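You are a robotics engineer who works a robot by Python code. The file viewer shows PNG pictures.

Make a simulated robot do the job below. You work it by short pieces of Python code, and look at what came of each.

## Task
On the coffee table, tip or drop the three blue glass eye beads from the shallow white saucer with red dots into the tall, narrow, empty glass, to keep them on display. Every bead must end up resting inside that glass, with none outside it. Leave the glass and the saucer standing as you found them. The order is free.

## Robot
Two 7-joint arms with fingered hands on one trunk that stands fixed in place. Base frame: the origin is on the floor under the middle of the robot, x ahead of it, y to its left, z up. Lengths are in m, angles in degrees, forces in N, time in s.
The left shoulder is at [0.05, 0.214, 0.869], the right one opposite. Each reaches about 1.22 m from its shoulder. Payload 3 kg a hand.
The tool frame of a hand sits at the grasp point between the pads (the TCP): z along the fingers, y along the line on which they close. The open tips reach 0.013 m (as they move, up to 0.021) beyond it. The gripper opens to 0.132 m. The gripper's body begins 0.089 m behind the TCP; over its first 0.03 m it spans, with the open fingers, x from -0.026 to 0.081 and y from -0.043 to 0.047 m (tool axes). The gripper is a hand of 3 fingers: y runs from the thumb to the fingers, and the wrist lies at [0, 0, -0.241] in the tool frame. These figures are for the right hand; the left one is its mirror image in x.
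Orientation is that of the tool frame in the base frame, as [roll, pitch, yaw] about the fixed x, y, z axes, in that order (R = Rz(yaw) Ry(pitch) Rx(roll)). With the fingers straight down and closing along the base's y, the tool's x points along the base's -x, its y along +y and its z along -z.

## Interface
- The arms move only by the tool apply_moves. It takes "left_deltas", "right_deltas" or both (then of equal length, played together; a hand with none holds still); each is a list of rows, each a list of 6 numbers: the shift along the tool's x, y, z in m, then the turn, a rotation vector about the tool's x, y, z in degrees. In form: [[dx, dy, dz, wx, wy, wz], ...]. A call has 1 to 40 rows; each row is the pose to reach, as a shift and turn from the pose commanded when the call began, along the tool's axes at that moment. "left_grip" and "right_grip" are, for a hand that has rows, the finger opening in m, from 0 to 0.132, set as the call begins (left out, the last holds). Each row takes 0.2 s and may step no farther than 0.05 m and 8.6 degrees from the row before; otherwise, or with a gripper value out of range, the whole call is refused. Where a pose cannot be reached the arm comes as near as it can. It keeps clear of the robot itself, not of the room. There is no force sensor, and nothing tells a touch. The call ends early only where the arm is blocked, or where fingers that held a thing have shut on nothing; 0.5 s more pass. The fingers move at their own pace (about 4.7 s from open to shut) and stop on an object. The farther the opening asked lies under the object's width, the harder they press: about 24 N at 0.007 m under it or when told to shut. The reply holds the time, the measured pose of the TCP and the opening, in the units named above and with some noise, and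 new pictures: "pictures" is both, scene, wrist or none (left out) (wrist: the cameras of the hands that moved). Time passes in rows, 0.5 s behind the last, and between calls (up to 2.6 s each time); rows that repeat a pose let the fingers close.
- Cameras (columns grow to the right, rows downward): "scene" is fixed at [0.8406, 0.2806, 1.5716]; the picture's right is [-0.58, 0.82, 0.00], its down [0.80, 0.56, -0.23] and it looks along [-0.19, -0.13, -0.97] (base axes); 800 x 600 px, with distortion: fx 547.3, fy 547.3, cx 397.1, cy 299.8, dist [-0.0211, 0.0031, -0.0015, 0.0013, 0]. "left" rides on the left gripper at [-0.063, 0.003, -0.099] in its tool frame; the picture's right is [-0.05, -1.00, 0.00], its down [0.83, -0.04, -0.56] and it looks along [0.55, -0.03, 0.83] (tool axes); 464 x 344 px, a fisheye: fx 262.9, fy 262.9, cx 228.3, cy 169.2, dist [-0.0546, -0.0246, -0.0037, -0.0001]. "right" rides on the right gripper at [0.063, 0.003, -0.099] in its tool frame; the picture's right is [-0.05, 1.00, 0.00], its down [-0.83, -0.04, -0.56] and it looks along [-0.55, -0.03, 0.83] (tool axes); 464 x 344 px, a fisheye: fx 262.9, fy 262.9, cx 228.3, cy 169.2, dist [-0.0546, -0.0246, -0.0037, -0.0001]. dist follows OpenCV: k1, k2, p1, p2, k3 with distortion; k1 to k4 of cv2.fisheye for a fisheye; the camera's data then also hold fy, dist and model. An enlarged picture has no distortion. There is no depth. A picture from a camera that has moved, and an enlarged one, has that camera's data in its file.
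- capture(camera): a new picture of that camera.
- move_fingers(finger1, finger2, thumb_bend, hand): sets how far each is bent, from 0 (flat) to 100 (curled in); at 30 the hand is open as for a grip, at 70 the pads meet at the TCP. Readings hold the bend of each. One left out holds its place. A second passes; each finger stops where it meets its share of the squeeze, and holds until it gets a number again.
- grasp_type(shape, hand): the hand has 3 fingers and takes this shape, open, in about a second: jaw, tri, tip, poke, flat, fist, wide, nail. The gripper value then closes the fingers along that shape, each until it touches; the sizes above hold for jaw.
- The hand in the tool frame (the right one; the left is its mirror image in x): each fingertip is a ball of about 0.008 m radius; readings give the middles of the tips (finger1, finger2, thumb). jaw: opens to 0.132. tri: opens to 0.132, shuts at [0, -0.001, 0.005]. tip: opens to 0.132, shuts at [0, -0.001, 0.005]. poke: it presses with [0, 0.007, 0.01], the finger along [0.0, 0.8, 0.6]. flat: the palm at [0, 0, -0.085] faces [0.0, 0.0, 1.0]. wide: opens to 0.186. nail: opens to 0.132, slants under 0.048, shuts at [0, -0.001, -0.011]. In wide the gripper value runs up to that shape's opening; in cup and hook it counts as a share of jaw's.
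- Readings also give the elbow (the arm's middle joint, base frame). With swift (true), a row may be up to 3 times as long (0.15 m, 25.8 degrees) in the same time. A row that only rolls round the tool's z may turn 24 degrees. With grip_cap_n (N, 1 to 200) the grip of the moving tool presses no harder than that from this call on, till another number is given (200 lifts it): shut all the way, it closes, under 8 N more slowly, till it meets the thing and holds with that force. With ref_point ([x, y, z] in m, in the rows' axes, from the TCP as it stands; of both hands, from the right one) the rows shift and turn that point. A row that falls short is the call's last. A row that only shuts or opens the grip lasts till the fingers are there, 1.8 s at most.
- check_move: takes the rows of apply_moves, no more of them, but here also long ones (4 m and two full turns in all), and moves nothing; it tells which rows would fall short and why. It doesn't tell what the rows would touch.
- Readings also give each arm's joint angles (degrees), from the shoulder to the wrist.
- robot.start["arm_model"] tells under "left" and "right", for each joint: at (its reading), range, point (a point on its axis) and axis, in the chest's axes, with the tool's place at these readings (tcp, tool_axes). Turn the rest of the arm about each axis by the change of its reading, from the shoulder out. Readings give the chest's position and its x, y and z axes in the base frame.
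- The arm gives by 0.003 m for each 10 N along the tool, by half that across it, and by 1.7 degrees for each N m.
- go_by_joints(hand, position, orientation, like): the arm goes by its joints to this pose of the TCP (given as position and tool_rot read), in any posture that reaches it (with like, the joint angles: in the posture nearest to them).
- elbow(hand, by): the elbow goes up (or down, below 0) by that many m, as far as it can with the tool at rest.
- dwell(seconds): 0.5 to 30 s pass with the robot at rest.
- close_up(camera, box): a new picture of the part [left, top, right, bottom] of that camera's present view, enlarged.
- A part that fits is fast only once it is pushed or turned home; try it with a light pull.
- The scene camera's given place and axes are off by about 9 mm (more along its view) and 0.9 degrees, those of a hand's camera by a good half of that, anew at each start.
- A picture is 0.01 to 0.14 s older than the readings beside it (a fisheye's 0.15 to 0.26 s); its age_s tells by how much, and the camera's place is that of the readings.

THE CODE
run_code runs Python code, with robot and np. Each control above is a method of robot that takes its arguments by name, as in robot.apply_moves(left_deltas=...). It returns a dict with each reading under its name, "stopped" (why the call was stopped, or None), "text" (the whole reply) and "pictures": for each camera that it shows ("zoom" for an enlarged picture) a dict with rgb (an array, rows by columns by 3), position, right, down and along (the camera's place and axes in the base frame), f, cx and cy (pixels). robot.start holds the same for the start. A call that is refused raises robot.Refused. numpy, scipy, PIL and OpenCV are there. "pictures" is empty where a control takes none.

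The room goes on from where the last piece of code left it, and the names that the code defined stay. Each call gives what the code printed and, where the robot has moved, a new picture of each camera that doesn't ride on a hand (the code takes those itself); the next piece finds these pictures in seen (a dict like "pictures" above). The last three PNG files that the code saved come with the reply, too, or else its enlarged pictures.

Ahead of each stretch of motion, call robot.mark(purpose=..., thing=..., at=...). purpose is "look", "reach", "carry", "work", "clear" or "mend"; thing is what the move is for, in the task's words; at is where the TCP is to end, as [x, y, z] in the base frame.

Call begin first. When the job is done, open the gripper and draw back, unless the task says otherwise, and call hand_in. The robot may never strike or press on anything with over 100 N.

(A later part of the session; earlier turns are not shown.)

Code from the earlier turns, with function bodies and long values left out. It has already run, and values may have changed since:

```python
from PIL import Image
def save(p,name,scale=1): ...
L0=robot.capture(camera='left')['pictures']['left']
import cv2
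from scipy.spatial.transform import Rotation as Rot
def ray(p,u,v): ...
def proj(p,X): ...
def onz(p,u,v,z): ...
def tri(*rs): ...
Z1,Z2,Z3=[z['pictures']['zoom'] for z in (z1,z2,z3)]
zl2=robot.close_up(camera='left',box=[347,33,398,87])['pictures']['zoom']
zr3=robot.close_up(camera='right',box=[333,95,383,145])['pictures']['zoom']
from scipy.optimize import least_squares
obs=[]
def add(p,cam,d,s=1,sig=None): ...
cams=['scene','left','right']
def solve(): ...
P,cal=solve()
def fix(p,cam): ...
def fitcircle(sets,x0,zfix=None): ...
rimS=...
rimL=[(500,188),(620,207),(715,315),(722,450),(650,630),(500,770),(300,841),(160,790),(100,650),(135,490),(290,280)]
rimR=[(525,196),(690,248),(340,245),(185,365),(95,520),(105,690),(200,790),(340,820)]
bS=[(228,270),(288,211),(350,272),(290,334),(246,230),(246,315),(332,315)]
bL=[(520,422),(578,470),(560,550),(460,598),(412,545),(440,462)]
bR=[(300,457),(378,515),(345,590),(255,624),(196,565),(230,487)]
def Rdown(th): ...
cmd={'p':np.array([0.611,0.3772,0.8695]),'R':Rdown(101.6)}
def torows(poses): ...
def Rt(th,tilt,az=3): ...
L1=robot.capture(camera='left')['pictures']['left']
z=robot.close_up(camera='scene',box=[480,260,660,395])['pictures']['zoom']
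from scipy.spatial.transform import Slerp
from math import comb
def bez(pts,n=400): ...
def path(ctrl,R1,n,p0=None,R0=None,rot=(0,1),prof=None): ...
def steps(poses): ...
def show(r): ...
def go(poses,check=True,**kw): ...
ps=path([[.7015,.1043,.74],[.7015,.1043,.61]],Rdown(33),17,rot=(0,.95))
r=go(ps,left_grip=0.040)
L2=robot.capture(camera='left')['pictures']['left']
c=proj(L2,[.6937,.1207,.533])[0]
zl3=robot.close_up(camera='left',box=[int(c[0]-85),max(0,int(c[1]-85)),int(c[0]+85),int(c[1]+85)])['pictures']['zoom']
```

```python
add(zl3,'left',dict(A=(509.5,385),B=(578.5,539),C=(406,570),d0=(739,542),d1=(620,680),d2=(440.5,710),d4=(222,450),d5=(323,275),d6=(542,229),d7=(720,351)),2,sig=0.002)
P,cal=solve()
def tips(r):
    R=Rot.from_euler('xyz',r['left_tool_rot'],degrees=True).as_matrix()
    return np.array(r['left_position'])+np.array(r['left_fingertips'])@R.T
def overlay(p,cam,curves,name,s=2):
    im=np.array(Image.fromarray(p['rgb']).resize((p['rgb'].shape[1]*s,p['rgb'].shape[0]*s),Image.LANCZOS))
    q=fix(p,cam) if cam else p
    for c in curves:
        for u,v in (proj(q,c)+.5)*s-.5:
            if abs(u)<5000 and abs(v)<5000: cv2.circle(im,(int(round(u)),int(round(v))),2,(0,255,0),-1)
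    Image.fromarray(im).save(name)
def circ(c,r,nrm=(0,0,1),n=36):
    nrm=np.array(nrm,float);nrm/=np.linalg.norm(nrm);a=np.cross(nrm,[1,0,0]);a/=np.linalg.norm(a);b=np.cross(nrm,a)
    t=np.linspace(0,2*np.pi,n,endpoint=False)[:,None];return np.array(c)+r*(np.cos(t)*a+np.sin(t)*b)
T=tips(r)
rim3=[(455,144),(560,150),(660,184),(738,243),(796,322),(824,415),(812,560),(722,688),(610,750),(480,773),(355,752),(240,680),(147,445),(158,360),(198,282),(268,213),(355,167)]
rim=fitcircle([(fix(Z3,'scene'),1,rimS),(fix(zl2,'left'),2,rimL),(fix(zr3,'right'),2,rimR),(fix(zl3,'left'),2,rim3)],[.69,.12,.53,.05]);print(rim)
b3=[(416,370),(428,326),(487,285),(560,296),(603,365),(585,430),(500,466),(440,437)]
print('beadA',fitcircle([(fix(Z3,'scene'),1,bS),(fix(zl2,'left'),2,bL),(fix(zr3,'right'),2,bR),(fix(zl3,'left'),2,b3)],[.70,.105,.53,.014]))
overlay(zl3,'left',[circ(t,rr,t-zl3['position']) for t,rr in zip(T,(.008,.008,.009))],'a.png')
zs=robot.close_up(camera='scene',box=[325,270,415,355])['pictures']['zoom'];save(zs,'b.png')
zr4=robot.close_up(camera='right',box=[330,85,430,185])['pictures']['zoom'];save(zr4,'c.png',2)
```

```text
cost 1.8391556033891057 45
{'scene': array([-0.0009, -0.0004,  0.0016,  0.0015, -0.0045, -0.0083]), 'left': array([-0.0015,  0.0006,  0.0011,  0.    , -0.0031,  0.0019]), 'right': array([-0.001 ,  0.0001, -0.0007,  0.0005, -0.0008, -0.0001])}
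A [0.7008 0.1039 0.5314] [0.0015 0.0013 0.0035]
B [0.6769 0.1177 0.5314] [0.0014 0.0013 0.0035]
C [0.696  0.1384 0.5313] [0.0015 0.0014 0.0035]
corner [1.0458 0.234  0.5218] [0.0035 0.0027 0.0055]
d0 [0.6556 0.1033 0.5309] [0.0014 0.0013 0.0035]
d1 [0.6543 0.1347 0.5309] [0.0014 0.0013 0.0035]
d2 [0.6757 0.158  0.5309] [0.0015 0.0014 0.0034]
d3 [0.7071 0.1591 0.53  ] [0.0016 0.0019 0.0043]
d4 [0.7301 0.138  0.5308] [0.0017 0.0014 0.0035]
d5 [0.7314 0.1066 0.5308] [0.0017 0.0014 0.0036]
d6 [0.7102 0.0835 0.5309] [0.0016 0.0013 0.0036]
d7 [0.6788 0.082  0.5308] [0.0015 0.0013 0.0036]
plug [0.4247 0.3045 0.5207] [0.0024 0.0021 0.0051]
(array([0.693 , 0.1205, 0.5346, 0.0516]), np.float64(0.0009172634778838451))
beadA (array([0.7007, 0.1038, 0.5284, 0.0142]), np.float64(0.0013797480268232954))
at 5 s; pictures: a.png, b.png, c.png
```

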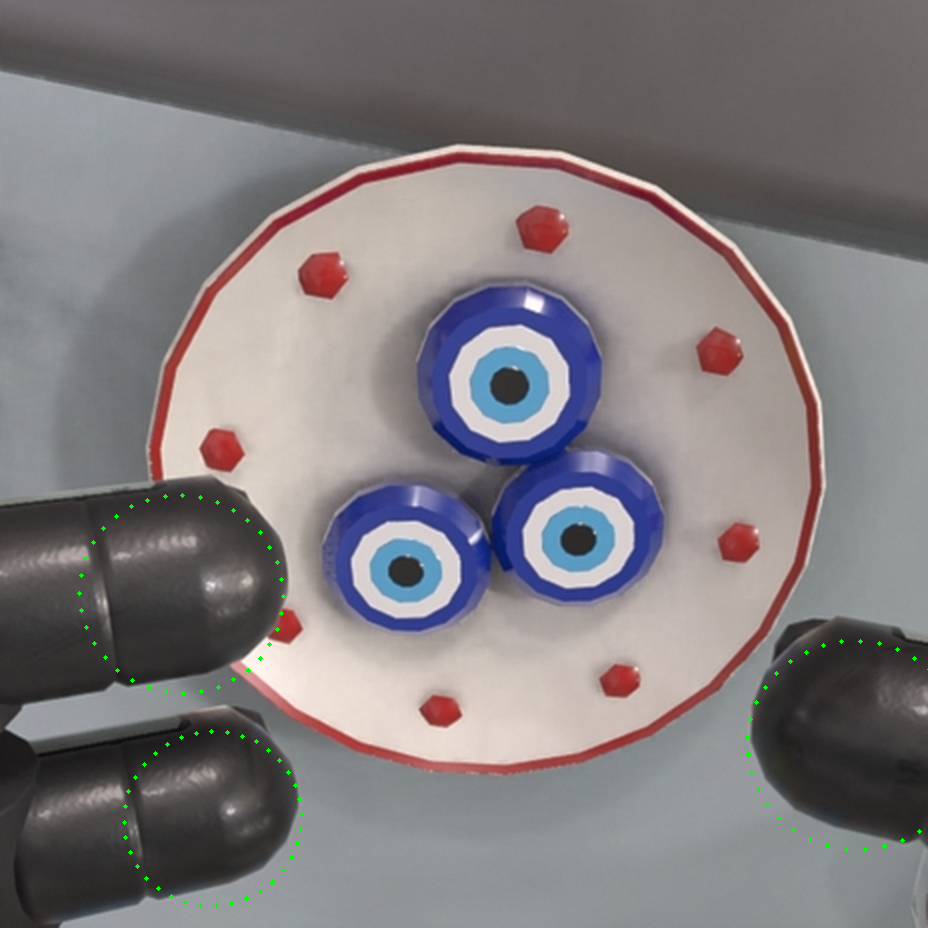

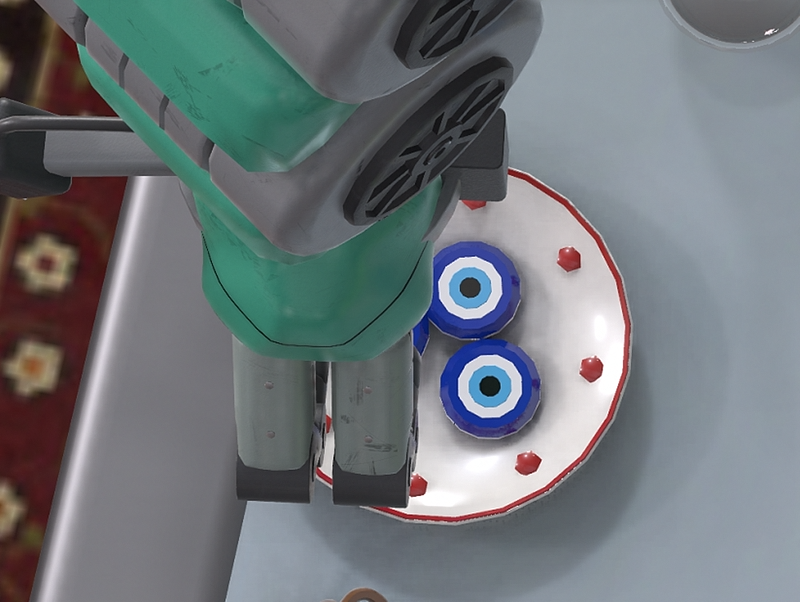

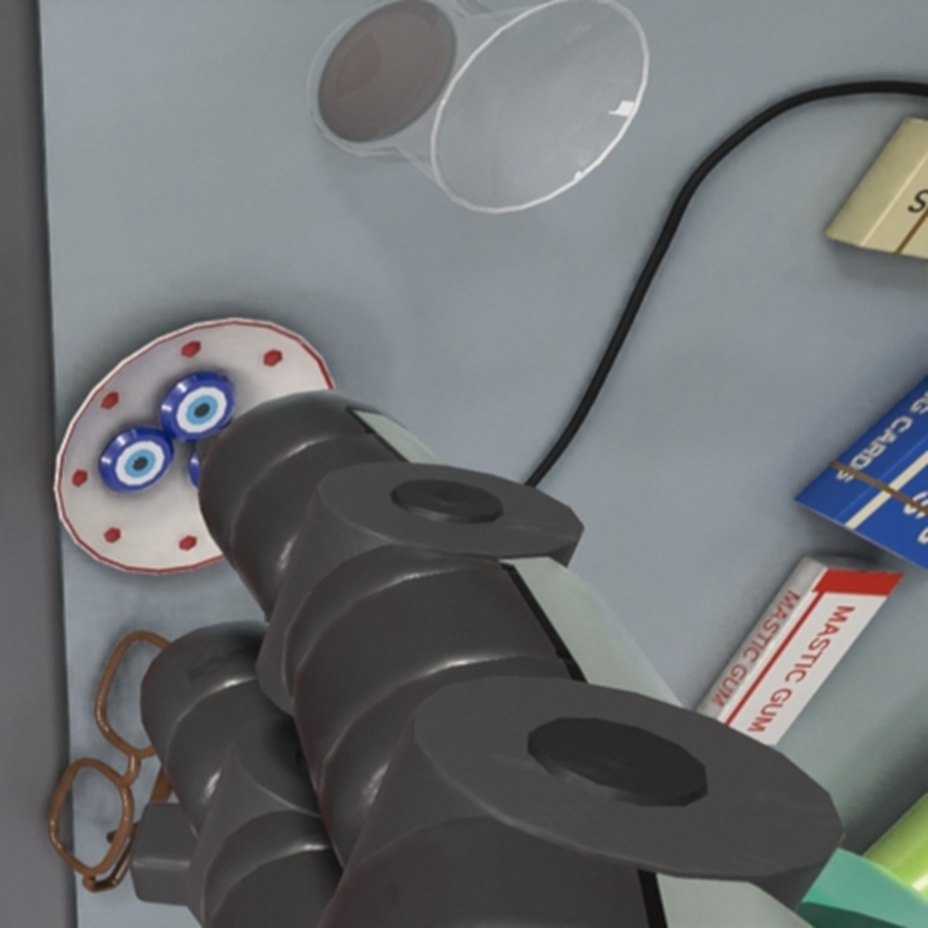

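```python
Rm=Rot.from_euler('xyz',r['left_tool_rot'],degrees=True).as_matrix();pm=np.array(r['left_position'])
def intool(p,u,v,x,s=2):
    o,d=ray(fix(p,'left'),(u+.5)/s-.5,(v+.5)/s-.5);o=Rm.T@(o-pm);d=Rm.T@d
    return o+d*(x-o[0])/d[0]
print('cam in tool',Rm.T@(zl3['position']-pm))
print('ball1',intool(zl3,192,577,-.012),'ball2',intool(zl3,214,803,.012),'thumb',intool(zl3,856,728,-.0007))
for hw in (.003,.005,.007):
    print(hw,intool(zl3,245,492,-.012-hw),intool(zl3,262,715,.012-hw),intool(zl3,788,625,-.0007-hw))
print('DIP',intool(L2,225,271,-.022),'PIP',intool(L2,80,359,-.022),'thumb IP',intool(L2,712,333,-.012),intool(L2,824,433,-.012))
f1=robot.close_up(camera='left',box=[110,115,205,215])['pictures']['zoom'];f2=robot.close_up(camera='left',box=[275,135,355,215])['pictures']['zoom']
for f,n in ((f1,'a.png'),(f2,'b.png')):
    Image.fromarray((255*(f['rgb']/255)**.55).astype(np.uint8)).resize((928,928),Image.LANCZOS).save(n)
```

```text
cam in tool [-0.0632  0.0039 -0.0998]
ball1 [-0.012   0.0275 -0.0084] ball2 [ 0.012   0.0274 -0.0083] thumb [-0.0007 -0.0302 -0.0101]
0.003 [-0.015   0.0246  0.0022] [0.009  0.0243 0.0021] [-0.0037 -0.0261  0.0024]
0.005 [-0.017   0.0238 -0.0021] [ 0.007   0.0238 -0.0008] [-0.0057 -0.025  -0.0011]
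0.007 [-0.019   0.023  -0.0064] [ 0.005   0.0233 -0.0036] [-0.0077 -0.024  -0.0046]
DIP [-0.022   0.0456 -0.0203] PIP [-0.022   0.0614 -0.0491] thumb IP [-0.012  -0.0485 -0.0183] [-0.012  -0.061  -0.0491]
at 5 s; pictures: a.png, b.png
```

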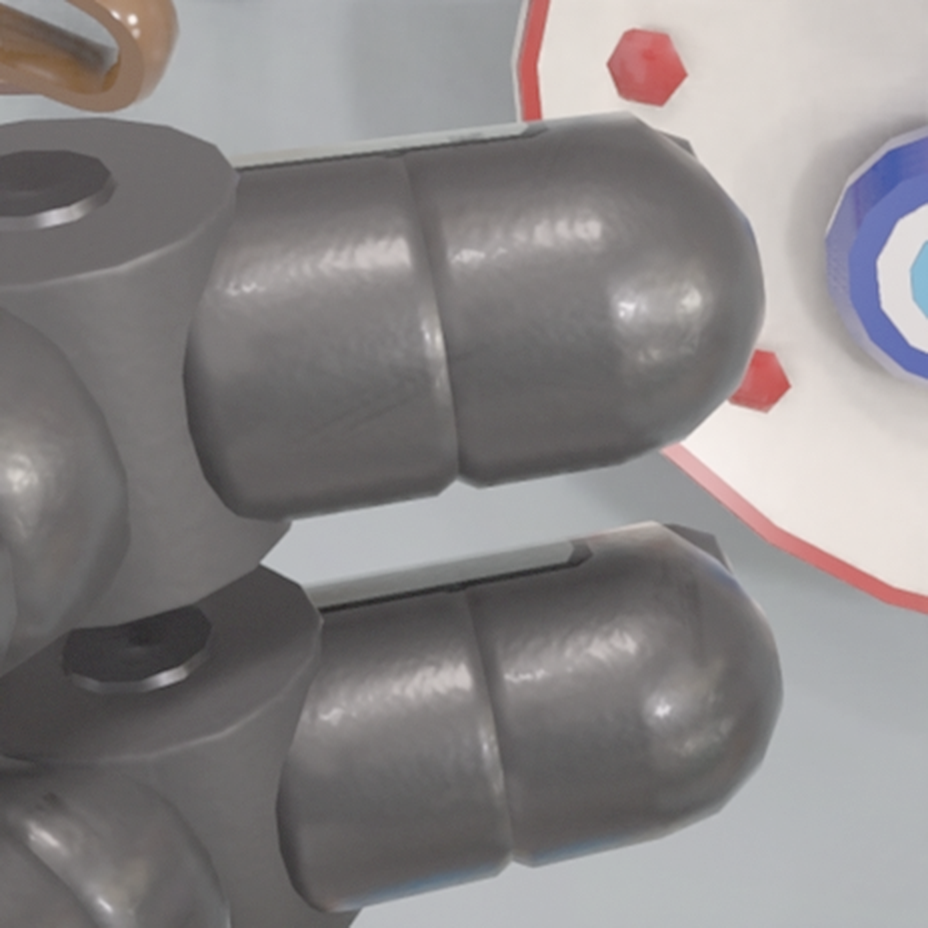

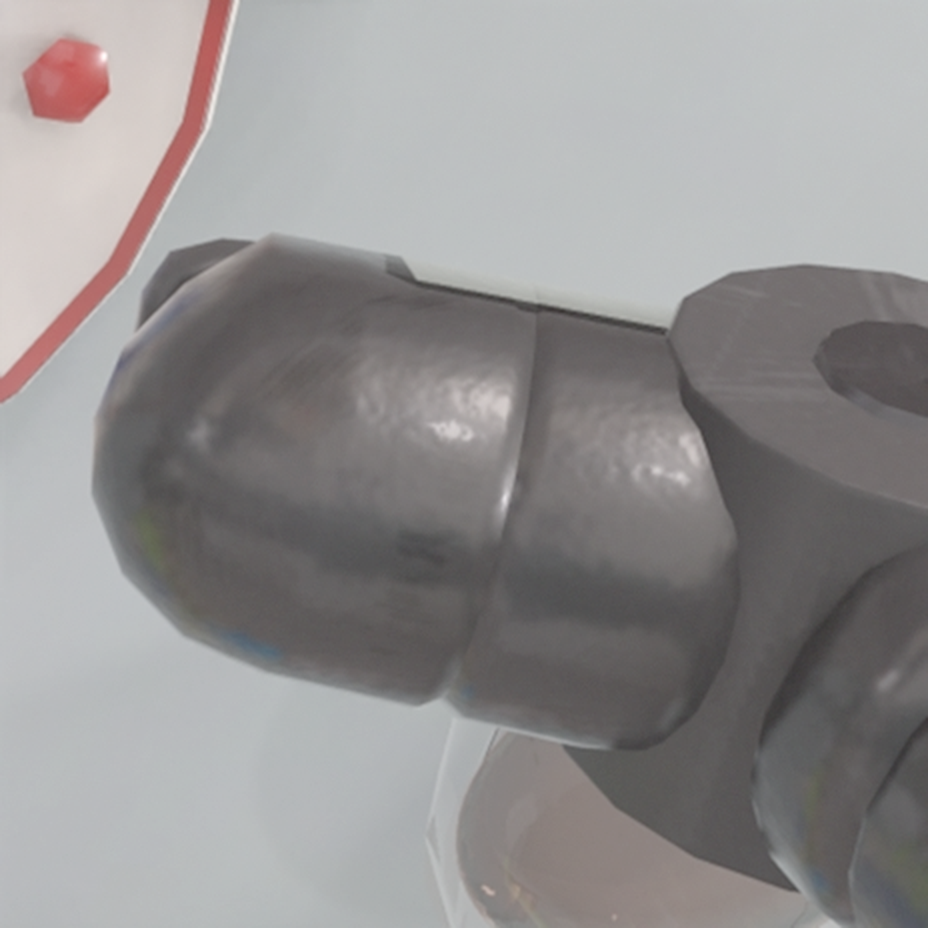

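```python
rc=robot.capture(camera='left');print(rc.keys());print(rc['text'])
Mc=np.stack([L0['right'],L0['down'],L0['along']],1);R_0=Rot.from_euler('xyz',robot.start['left_tool_rot'],degrees=True).as_matrix()
camR=R_0.T@Mc;camp=R_0.T@(L0['position']-np.array(robot.start['left_position']));print(camR,camp)
def toolpose(p):
    M=np.stack([p['right'],p['down'],p['along']],1);R=Rot.from_matrix(M@camR.T).as_matrix();return p['position']-R@camp,R
for p in (L2,zl3,f1,rc['pictures']['left']):
    a,b=toolpose(p);print(a,Rot.from_matrix(b).as_euler('xyz',degrees=True))
pm,Rm=toolpose(zl3)
print('ball1',intool(zl3,192,577,-.012),'ball2',intool(zl3,214,803,.012),'thumb',intool(zl3,856,728,-.0007))
zb=robot.close_up(camera='left',box=[190,80,270,160])['pictures']['zoom'];save(zb,'a.png',2)
```

```text
dict_keys(['stopped', 'text', 'taken', 'pictures'])
taken
[[-0.0524  0.8305  0.5545]
 [-0.9986 -0.0437 -0.029 ]
 [ 0.0001 -0.5552  0.8317]] [-0.0634  0.003  -0.0995]
[0.7031 0.1041 0.6097] [179.9598  -0.2291 123.0172]
[0.7031 0.1041 0.6097] [179.9598  -0.2291 123.0172]
[0.7031 0.1041 0.6097] [179.9598  -0.2291 123.0172]
[0.7031 0.1041 0.6097] [179.9598  -0.2291 123.0172]
ball1 [-0.012   0.0265 -0.0076] ball2 [ 0.012   0.0264 -0.0077] thumb [-0.0007 -0.0314 -0.0093]
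at 5 s; pictures: a.png
```

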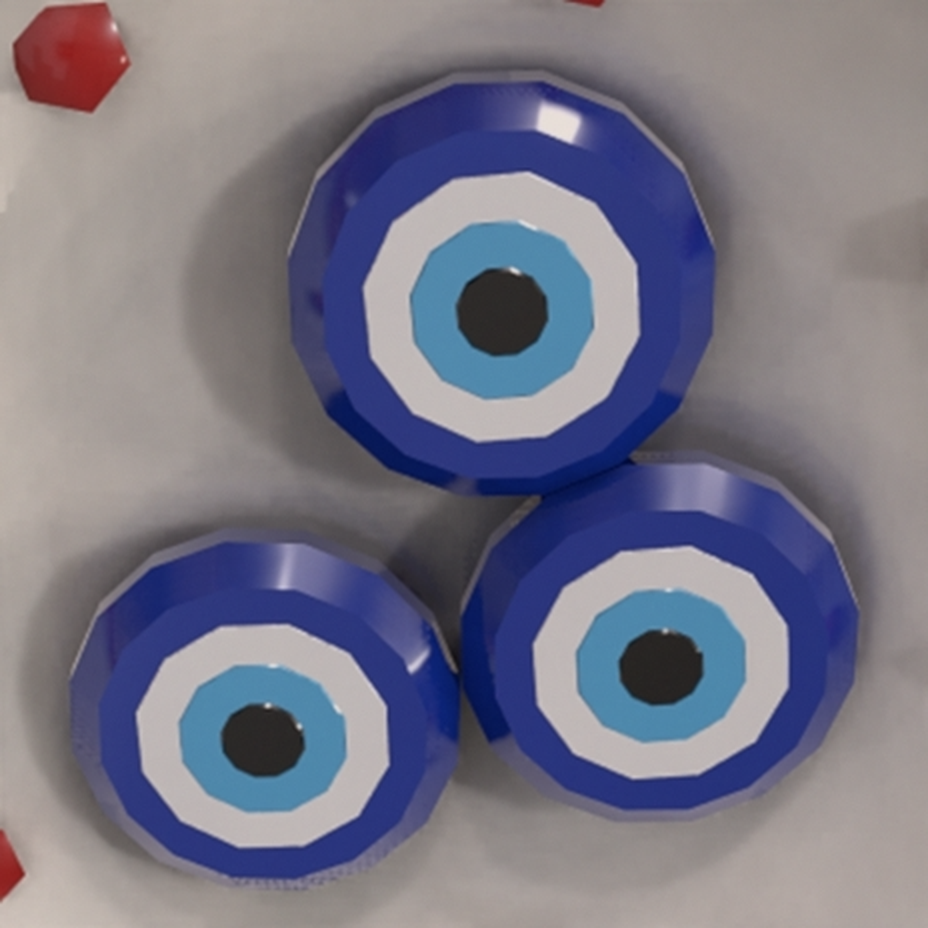

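```python
known=[]
for (u,v),t in zip(((192,577),(214,803),(856,728)),r['left_fingertips']):
    o,d=ray(zl3,(u+.5)/2-.5,(v+.5)/2-.5);M=np.stack([zl3['right'],zl3['down'],zl3['along']],1)
    known.append((M.T@d,camR.T@(np.array(t)-camp)))
def solve(verbose=True):
    names=sorted({o[1] for o in obs if sum(q[1]==o[1] for q in obs)>1})
    X0=[tri(*[(o[2],o[3]@o[4]) for o in obs if o[1]==n])[0] for n in names]
    def f(x):
        c=x[:18].reshape(3,6);X=x[18:].reshape(-1,3);r=[]
        Rs=[Rot.from_rotvec(ci[3:]).as_matrix() for ci in c]
        for cam,k,o,M,d,s in obs:
            if k not in names: continue
            i=cams.index(cam)
            v=Rs[i].T@(M.T@(X[names.index(k)]-o)-c[i,:3]);v/=np.linalg.norm(v)
            r.append((v-d)/s)
        for d,Xc in known:
            v=Rs[1].T@(Xc-c[1,:3]);v/=np.linalg.norm(v);r.append((v-d)/0.01)
        r.append(c[0]/np.array([.005,.005,.008,.009,.009,.009]))
        for i in (1,2): r.append(c[i]/np.array([.003,.003,.004,.005,.005,.005]))
        return np.concatenate(r)
    s=least_squares(f,np.concatenate([np.zeros(18),np.ravel(X0)]))
    sd=np.sqrt(np.diag(np.linalg.inv(s.jac.T@s.jac)))
    P=dict(zip(names,s.x[18:].reshape(-1,3)));cal=dict(zip(cams,s.x[:18].reshape(3,6)))
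    print('cost',s.cost,len(obs));print(cal)
    for n,q in zip(names,sd[18:].reshape(-1,3)):
        if not n.startswith('d'): print(n,P[n],q)
    return P,cal
P,cal=solve()
def Rg(th,beta=0,alpha=0): return Rdown(th)@Rot.from_rotvec(np.radians([alpha,beta,0])).as_matrix()
RA=Rg(29,-6)
gA=P['A']-[0,0,.0045]-RA@np.array([0,.0017,-.006]);print(gA)
robot.mark(purpose='reach',thing='first blue glass eye bead',at=[float(a) for a in gA])
ps=path([gA+[0,0,.04],gA+[0,0,.017]],RA,7);print(steps(ps))
r=go(ps,left_grip=0.031)
def look(box=(130,80,330,280),name='b.png'):
    z=robot.close_up(camera='left',box=list(box))['pictures']['zoom'];save(z,name,2);return z
zl4=look()
for k in P: print(k,proj(fix(zl4,'left'),P[k])*2)
zr5=robot.close_up(camera='right',box=[328,85,398,155])['pictures']['zoom'];save(zr5,'c.png',2)
```

```text
cost 2.7794243127094127 45
{'scene': array([-0.0008, -0.0002,  0.0006,  0.001 , -0.0041, -0.009 ]), 'left': array([-0.0027,  0.0024,  0.0002,  0.0028, -0.0018,  0.0003]), 'right': array([-0.0006,  0.0009, -0.0012, -0.0007,  0.0004, -0.    ])}
A [0.7013 0.105  0.5328] [0.0007 0.001  0.002 ]
B [0.6774 0.1188 0.5328] [0.0007 0.001  0.0019]
C [0.6965 0.1395 0.5327] [0.0007 0.001  0.0019]
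corner [1.0459 0.2352 0.5239] [0.0026 0.0025 0.0046]
plug [0.4252 0.3053 0.5222] [0.0023 0.0019 0.004 ]
[0.7002 0.1036 0.5224]
(np.float64(0.015037295277586009), np.float64(1.5345086064837576))
stopped None
time 6.5
left_position [0.7006, 0.1025, 0.539]
left_tool_rot [180.0, 5.7, 119.0]
left_width 0.031
left_bend [65.0, 65.0, 49.0]
left_fingertips [[-0.0121, 0.0245, -0.0109], [0.0117, 0.0235, -0.0112], [0.0003, -0.0247, -0.012]]
left_joint angles [-8.2, 25.7, 0.6, 17.3, 8.6, 10.2, 28.7]
cmd [0.7002 0.1036 0.5394] [-180.    6.  119.]
A [[460.2705 362.7653]]
B [[561.8117 536.2435]]
C [[350.5335 583.9721]]
corner [[-3538.1465  -397.0525]]
d0 [[764.2479 526.9901]]
d1 [[625.4838 691.3088]]
d2 [[408.0569 736.3998]]
d3 [[205.8758 646.8528]]
d4 [[108.5783 460.4943]]
d5 [[211.4375 246.7353]]
d6 [[486.8596 171.9707]]
d7 [[727.0042 304.4668]]
plug [[ 939.1993 1423.3219]]
at 6 s; pictures: scene, b.png, c.png
```

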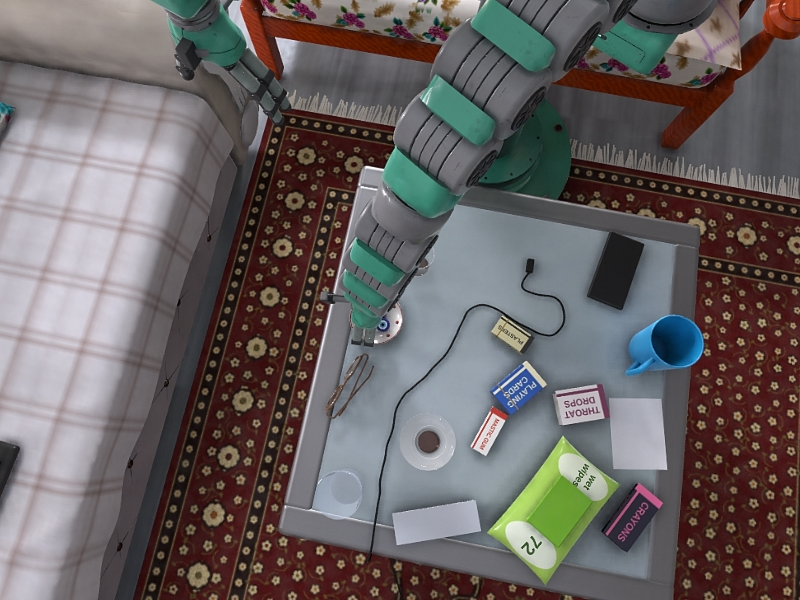

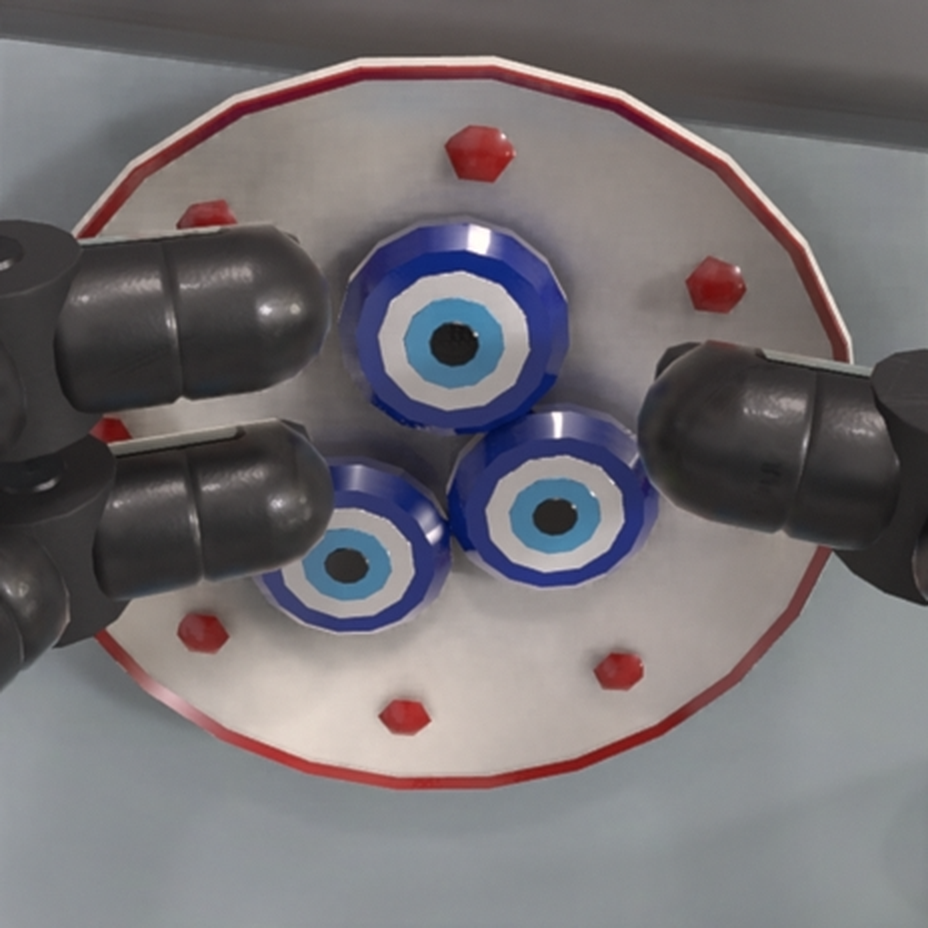

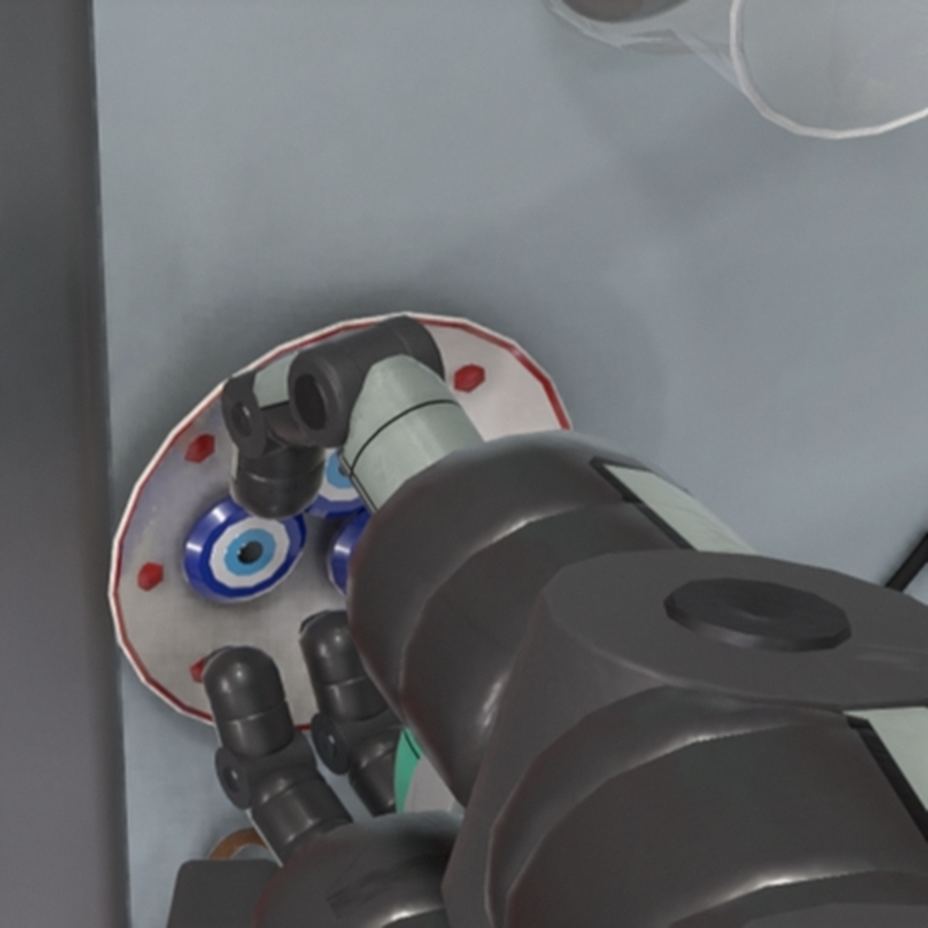

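```python
add(zl4,'left',dict(A=(454.5,344),B=(555.5,516),C=(346.5,565),d1=(619,670),d2=(405,716),d3=(203,632),d6=(480,153),d7=(716,285),t1=(247,313),t2=(262,495),t3=(727,432)),2,sig=0.004)
add(zr5,'right',dict(t1=(242,682),t2=(335,648),t3=(276,478)),2,sig=0.0015)
P,cal=solve()
print(tips(r))
pm,Rm=toolpose(zl4);print(pm)
for k in ('A','B','C','t1','t2','t3'): print(k,Rm.T@(P[k]-pm))
sc=np.mean([P['d%d'%i] for i in range(8)],0);print('saucer',sc)
```

```text
cost 27.0167302552856 59
{'scene': array([-0.001 ,  0.0002, -0.0056,  0.    , -0.004 , -0.0032]), 'left': array([-0.0019,  0.0039, -0.0033,  0.0115, -0.0122,  0.0062]), 'right': array([-0.0026,  0.0008, -0.0045, -0.0011, -0.0017,  0.0028])}
A [0.7025 0.1048 0.5308] [0.0006 0.0009 0.0018]
B [0.6784 0.119  0.5309] [0.0006 0.0009 0.0018]
C [0.698  0.1399 0.5313] [0.0006 0.001  0.0018]
corner [1.0503 0.2342 0.5229] [0.0025 0.0024 0.0045]
plug [0.4248 0.3091 0.5181] [0.0023 0.0018 0.0041]
t1 [0.7268 0.1046 0.5509] [0.0008 0.0015 0.0029]
t2 [0.7159 0.1236 0.5494] [0.0007 0.0016 0.0026]
t3 [0.6783 0.0905 0.5509] [0.0008 0.001  0.002 ]
[[0.7273 0.1048 0.551 ]
 [0.715  0.125  0.549 ]
 [0.6783 0.0918 0.5509]]
[0.7006 0.1024 0.5374]
A [0.0018 0.0028 0.0064]
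B [ 0.0258 -0.0113  0.0039]
C [0.0345 0.016  0.0026]
t1 [-0.0121  0.0239 -0.0124]
t2 [ 0.0098  0.0236 -0.0131]
t3 [-0.0009 -0.0253 -0.0135]
saucer [0.6947 0.1218 0.5305]
at 6 s; pictures: none, as the robot has not moved
```

```python
camp=np.array([-0.0632,0.003,-0.0992])
for (u,v),t in zip(((247,313),(262,495),(727,432)),r['left_fingertips']):
    o,d=ray(zl4,(u+.5)/2-.5,(v+.5)/2-.5);M=np.stack([zl4['right'],zl4['down'],zl4['along']],1)
    known.append((M.T@d,camR.T@(np.array(t)-camp)))
anch=dict(zip(('t1','t2','t3'),tips(r)))
def solve():
    names=sorted({o[1] for o in obs if sum(q[1]==o[1] for q in obs)>1})
    keys=sorted({tuple(o[2]) for o in obs if o[0]=='left'})
    X0=[tri(*[(o[2],o[3]@o[4]) for o in obs if o[1]==n])[0] for n in names];N=18+3*len(names)
    def f(x):
        c=x[:18].reshape(3,6);X=x[18:N].reshape(-1,3);E=x[N:].reshape(-1,3);r=[E.ravel()/0.0009]
        Rs=[Rot.from_rotvec(ci[3:]).as_matrix() for ci in c]
        for cam,k,o,M,d,s in obs:
            if k not in names: continue
            i=cams.index(cam)
            if cam=='left': o=o+E[keys.index(tuple(o))]
            v=Rs[i].T@(M.T@(X[names.index(k)]-o)-c[i,:3]);v/=np.linalg.norm(v)
            r.append((v-d)/s)
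        for d,Xc in known:
            v=Rs[1].T@(Xc-c[1,:3]);v/=np.linalg.norm(v);r.append((v-d)/0.01)
        for k,a in anch.items(): r.append((X[names.index(k)]-a)/0.0015)
        r.append(c[0]/np.array([.005,.005,.008,.009,.009,.009]))
        for i in (1,2): r.append(c[i]/np.array([.003,.003,.004,.005,.005,.005]))
        return np.concatenate(r)
    s=least_squares(f,np.concatenate([np.zeros(18),np.ravel(X0),np.zeros(3*len(keys))]))
    sd=np.sqrt(np.diag(np.linalg.inv(s.jac.T@s.jac)))
    P=dict(zip(names,s.x[18:N].reshape(-1,3)));cal=dict(zip(cams,s.x[:18].reshape(3,6)))
    print('cost',s.cost,len(obs));print(cal);print(s.x[N:].reshape(-1,3))
    for n,q in zip(names,sd[18:N].reshape(-1,3)):
        if not n.startswith('d'): print(n,P[n],q)
    return P,cal
P,cal=solve()
Rm=Rot.from_euler('xyz',r['left_tool_rot'],degrees=True).as_matrix();pm=np.array(r['left_position'])
for k in ('A','B','C','t1','t2','t3'): print(k,Rm.T@(P[k]-pm))
sc=np.mean([P['d%d'%i] for i in range(8)],0);print('saucer',sc)
```

```text
cost 7.959428050013429 59
{'scene': array([-0.0008,  0.0001, -0.0016,  0.0001, -0.0042, -0.0092]), 'left': array([-0.0031,  0.0027, -0.0005,  0.0046, -0.0031, -0.0005]), 'right': array([-0.0012,  0.0009, -0.0015, -0.0014, -0.0003, -0.0007])}
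[[ 0.0003  0.0003 -0.0002]
 [-0.0006  0.0006  0.0009]
 [ 0.0006 -0.0003 -0.0009]]
A [0.7024 0.1052 0.5309] [0.0006 0.0008 0.0013]
B [0.6783 0.119  0.5309] [0.0007 0.0008 0.0012]
C [0.6975 0.1399 0.531 ] [0.0007 0.0008 0.0012]
corner [1.0482 0.236  0.5222] [0.0025 0.0022 0.0043]
plug [0.425  0.3063 0.5199] [0.0023 0.0018 0.0038]
t1 [0.7261 0.1051 0.5514] [0.0007 0.0008 0.0012]
t2 [0.7151 0.1242 0.5492] [0.0007 0.0009 0.0012]
t3 [0.6783 0.0913 0.5507] [0.0007 0.0007 0.0011]
A [0.0023 0.0029 0.0079]
B [ 0.026  -0.0115  0.0056]
C [0.0349 0.0154 0.0046]
t1 [-0.0113  0.0235 -0.0113]
t2 [ 0.0109  0.0232 -0.0113]
t3 [-0.0002 -0.025  -0.0117]
saucer [0.6944 0.122  0.5304]
at 6 s; pictures: none, as the robot has not moved
```

```python
gA=cmd['p']+[0,0,-.0172]+RA@np.array([.001,.0005,0])
robot.mark(purpose='reach',thing='first blue glass eye bead',at=[float(a) for a in gA])
r=go(path([gA],RA,4),left_grip=0.026)
zl5=look()
zr6=robot.close_up(camera='right',box=[328,85,398,155])['pictures']['zoom'];save(zr6,'c.png',2)
print(tips(r))
```

```text
stopped None
time 7.7
left_position [0.7023, 0.1047, 0.5267]
left_tool_rot [-179.9, 5.9, 119.0]
left_width 0.0244
left_bend [68.0, 68.0, 51.0]
left_fingertips [[-0.0114, 0.0198, -0.0106], [0.0128, 0.0192, -0.0105], [0.0004, -0.0212, -0.0128]]
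left_joint angles [-8.1, 26.2, 0.8, 16.9, 8.9, 10.2, 28.0]
cmd [0.7001 0.1047 0.5221] [180.   6. 119.]
[[0.7246 0.1053 0.5384]
 [0.7124 0.1261 0.5358]
 [0.6829 0.0959 0.5394]]
at 8 s; pictures: scene, b.png, c.png
```

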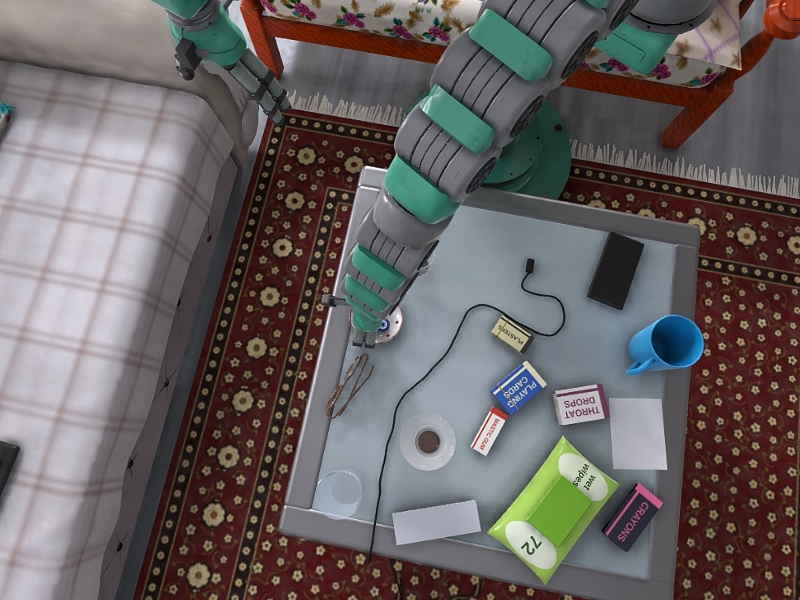

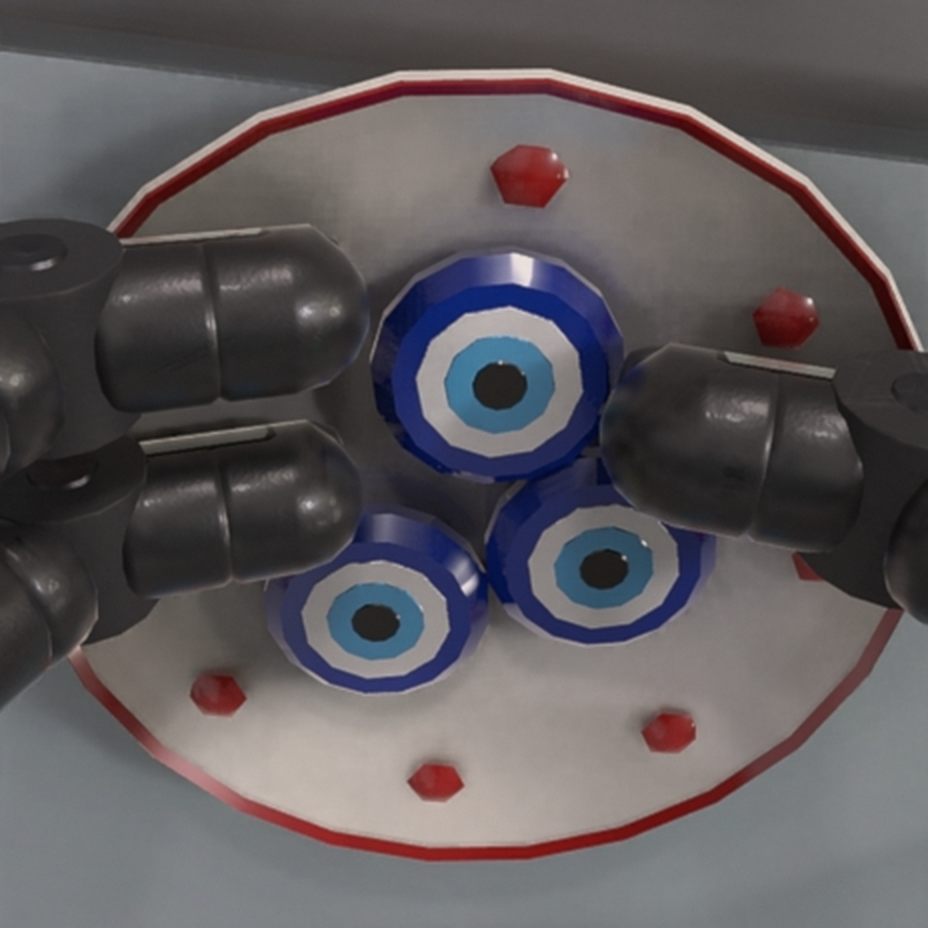

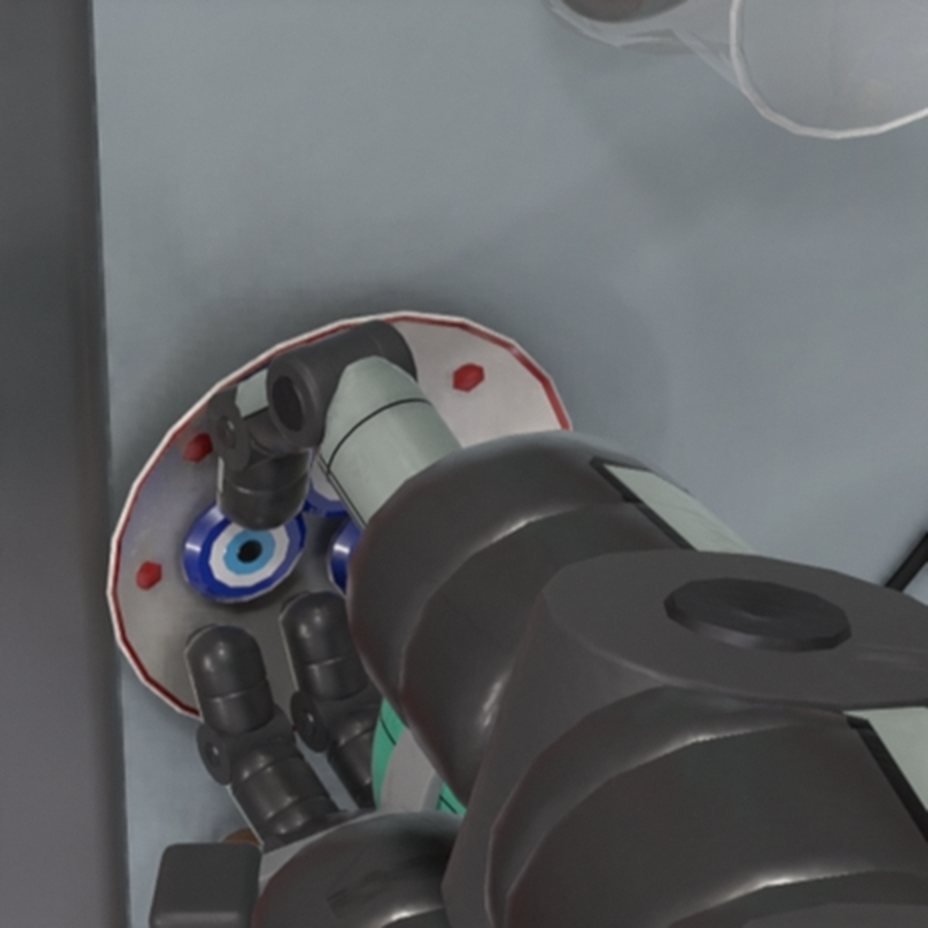

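```python
def pnp(p,d,s=2):
    q=fix(p,'left');ks=list(d)
    def f(x): return np.concatenate([((proj(q,P[k]+x)[0]+.5)*s-.5)-d[k] for k in ks])
    so=least_squares(f,np.zeros(3));print('shift',so.x,'res',np.round(so.fun,1));return so.x
sh=pnp(zl5,dict(A=(499.5,384),B=(604,569),C=(376,622),d1=(669,731),d2=(436,781),d3=(218,694),d6=(529,175),d7=(785,318)))
pm,Rm=toolpose(zl5);print(pm,'true',pm-sh)
for k in 'ABC': print(k,Rm.T@(P[k]+sh-pm))
print('ball1',intool(zl5,287,312,-.012),'ball2',intool(zl5,291,496,.012),'thumb',intool(zl5,688,434,0))
print('nails',intool(zl5,338,243,-.0155),intool(zl5,338,435,.0085),intool(zl5,628,358,-.004))
sh4=pnp(zl4,dict(A=(454.5,344),B=(555.5,516),C=(346.5,565),d1=(619,670),d2=(405,716),d3=(203,632),d6=(480,153),d7=(716,285)))
pm,Rm=toolpose(zl4);print(pm,'true',pm-sh4)
print('ball1',intool(zl4,247,313,-.012),'ball2',intool(zl4,262,495,.012),'thumb',intool(zl4,727,432,0))
def bright(f,n,g=.6): Image.fromarray((255*(f['rgb']/255)**g).astype(np.uint8)).resize((f['rgb'].shape[1]*2,f['rgb'].shape[0]*2),Image.LANCZOS).save(n)
bright(robot.close_up(camera='left',box=[175,115,295,225])['pictures']['zoom'],'a.png')
bright(robot.close_up(camera='right',box=[334,105,370,141])['pictures']['zoom'],'b.png')
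```

```text
shift [-0.0008  0.0003  0.0031] res [-2.4 -0.2  0.2 -0.1 -0.7 -1.   0.3  1.2 -0.4 -0.4  0.1 -2.5 -0.1  1.
  2.8  1.4]
[0.7026 0.1064 0.5291] true [0.7034 0.1061 0.5259]
A [-0.0008 -0.0013 -0.0049]
B [ 0.0228 -0.0156 -0.0073]
C [ 0.0318  0.0112 -0.0083]
ball1 [-0.012   0.0199 -0.0116] ball2 [ 0.012   0.0206 -0.0096] thumb [ 0.     -0.0209 -0.0117]
nails [-0.0155  0.0158 -0.003 ] [ 0.0085  0.0161 -0.0026] [-0.004  -0.0152 -0.0037]
shift [ 0.0006 -0.0005 -0.001 ] res [ 0.1 -0.6 -0.2  0.1  0.2 -0.7 -0.2  0.9 -0.8  0.4  0.  -1.   0.1  0.6
  0.7  0.3]
[0.7007 0.1023 0.5377] true [0.7    0.1028 0.5387]
ball1 [-0.012   0.0236 -0.0121] ball2 [ 0.012   0.0238 -0.0096] thumb [ 0.     -0.0251 -0.011 ]
at 8 s; pictures: a.png, b.png
```

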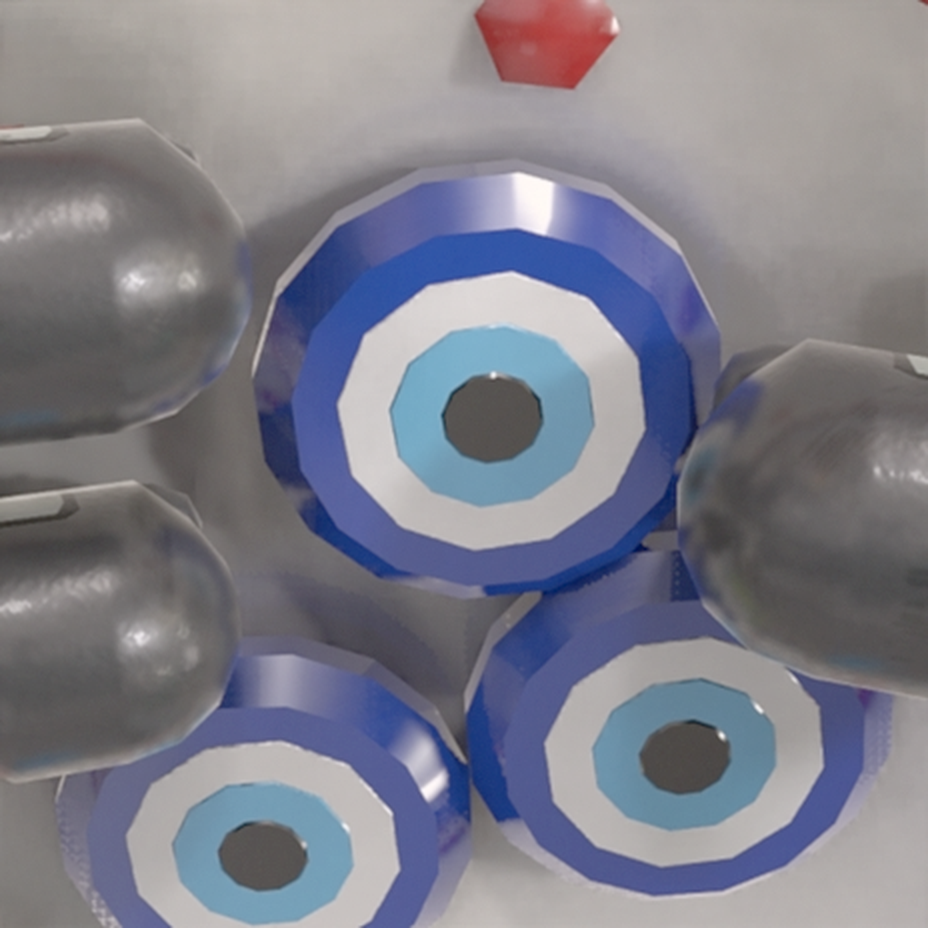

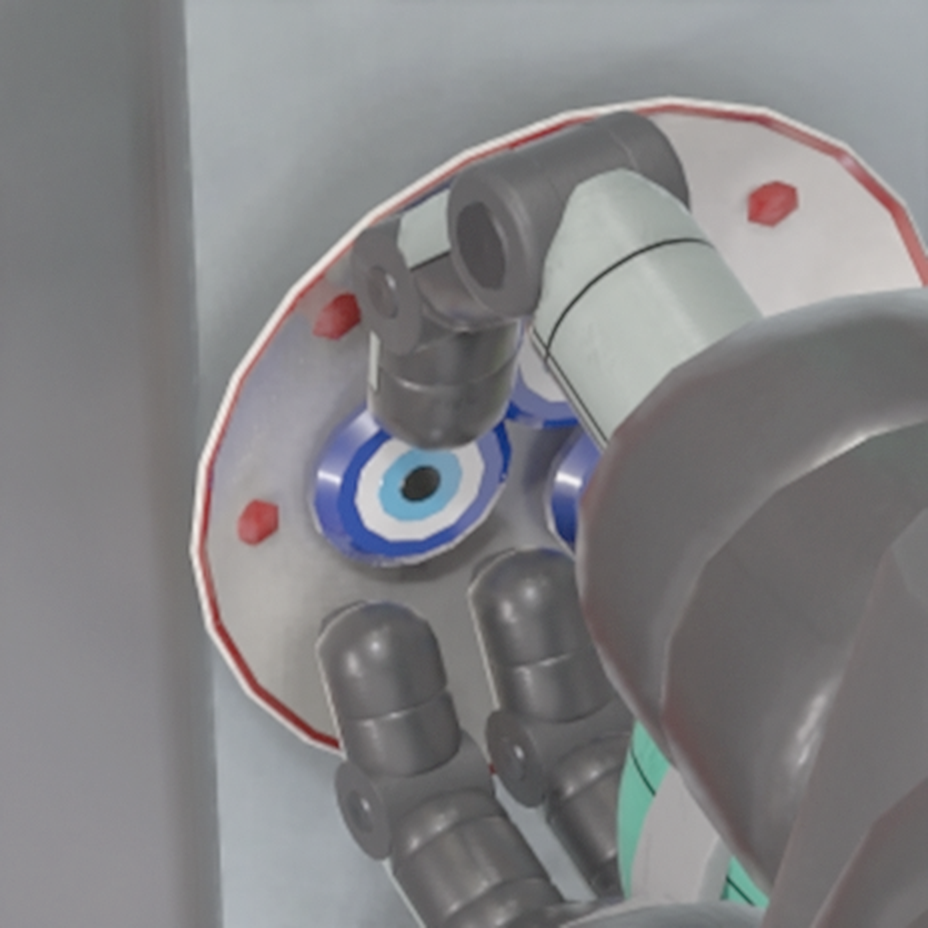

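```python
RA2=Rg(29,-6,-3.5)
p1=cmd['p']+[0.0005,0.0003,.001]
r=go([(p1,RA2)]*6,left_grip=0.0,grip_cap_n=5)
zl6=look()
bright(robot.close_up(camera='left',box=[175,115,295,225])['pictures']['zoom'],'a.png')
bright(robot.close_up(camera='right',box=[334,105,370,141])['pictures']['zoom'],'c.png')
print(tips(r))
```

```text
stopped None
time 9.3
left_position [0.7012, 0.1052, 0.5255]
left_tool_rot [176.7, 6.1, 118.8]
left_width 0.0135
left_bend [70.0, 70.0, 89.0]
left_fingertips [[-0.0122, 0.0176, -0.0105], [0.0124, 0.0161, -0.011], [0.0002, -0.0096, -0.0132]]
left_joint angles [-8.1, 25.8, 0.0, 18.1, 7.0, 8.0, 30.9]
cmd [0.7006 0.105  0.5231] [176.4872   5.9963 118.816 ]
[[0.7213 0.1038 0.5382]
 [0.7082 0.1246 0.536 ]
 [0.6914 0.1016 0.538 ]]
at 9 s; pictures: scene, b.png, a.png, c.png
```

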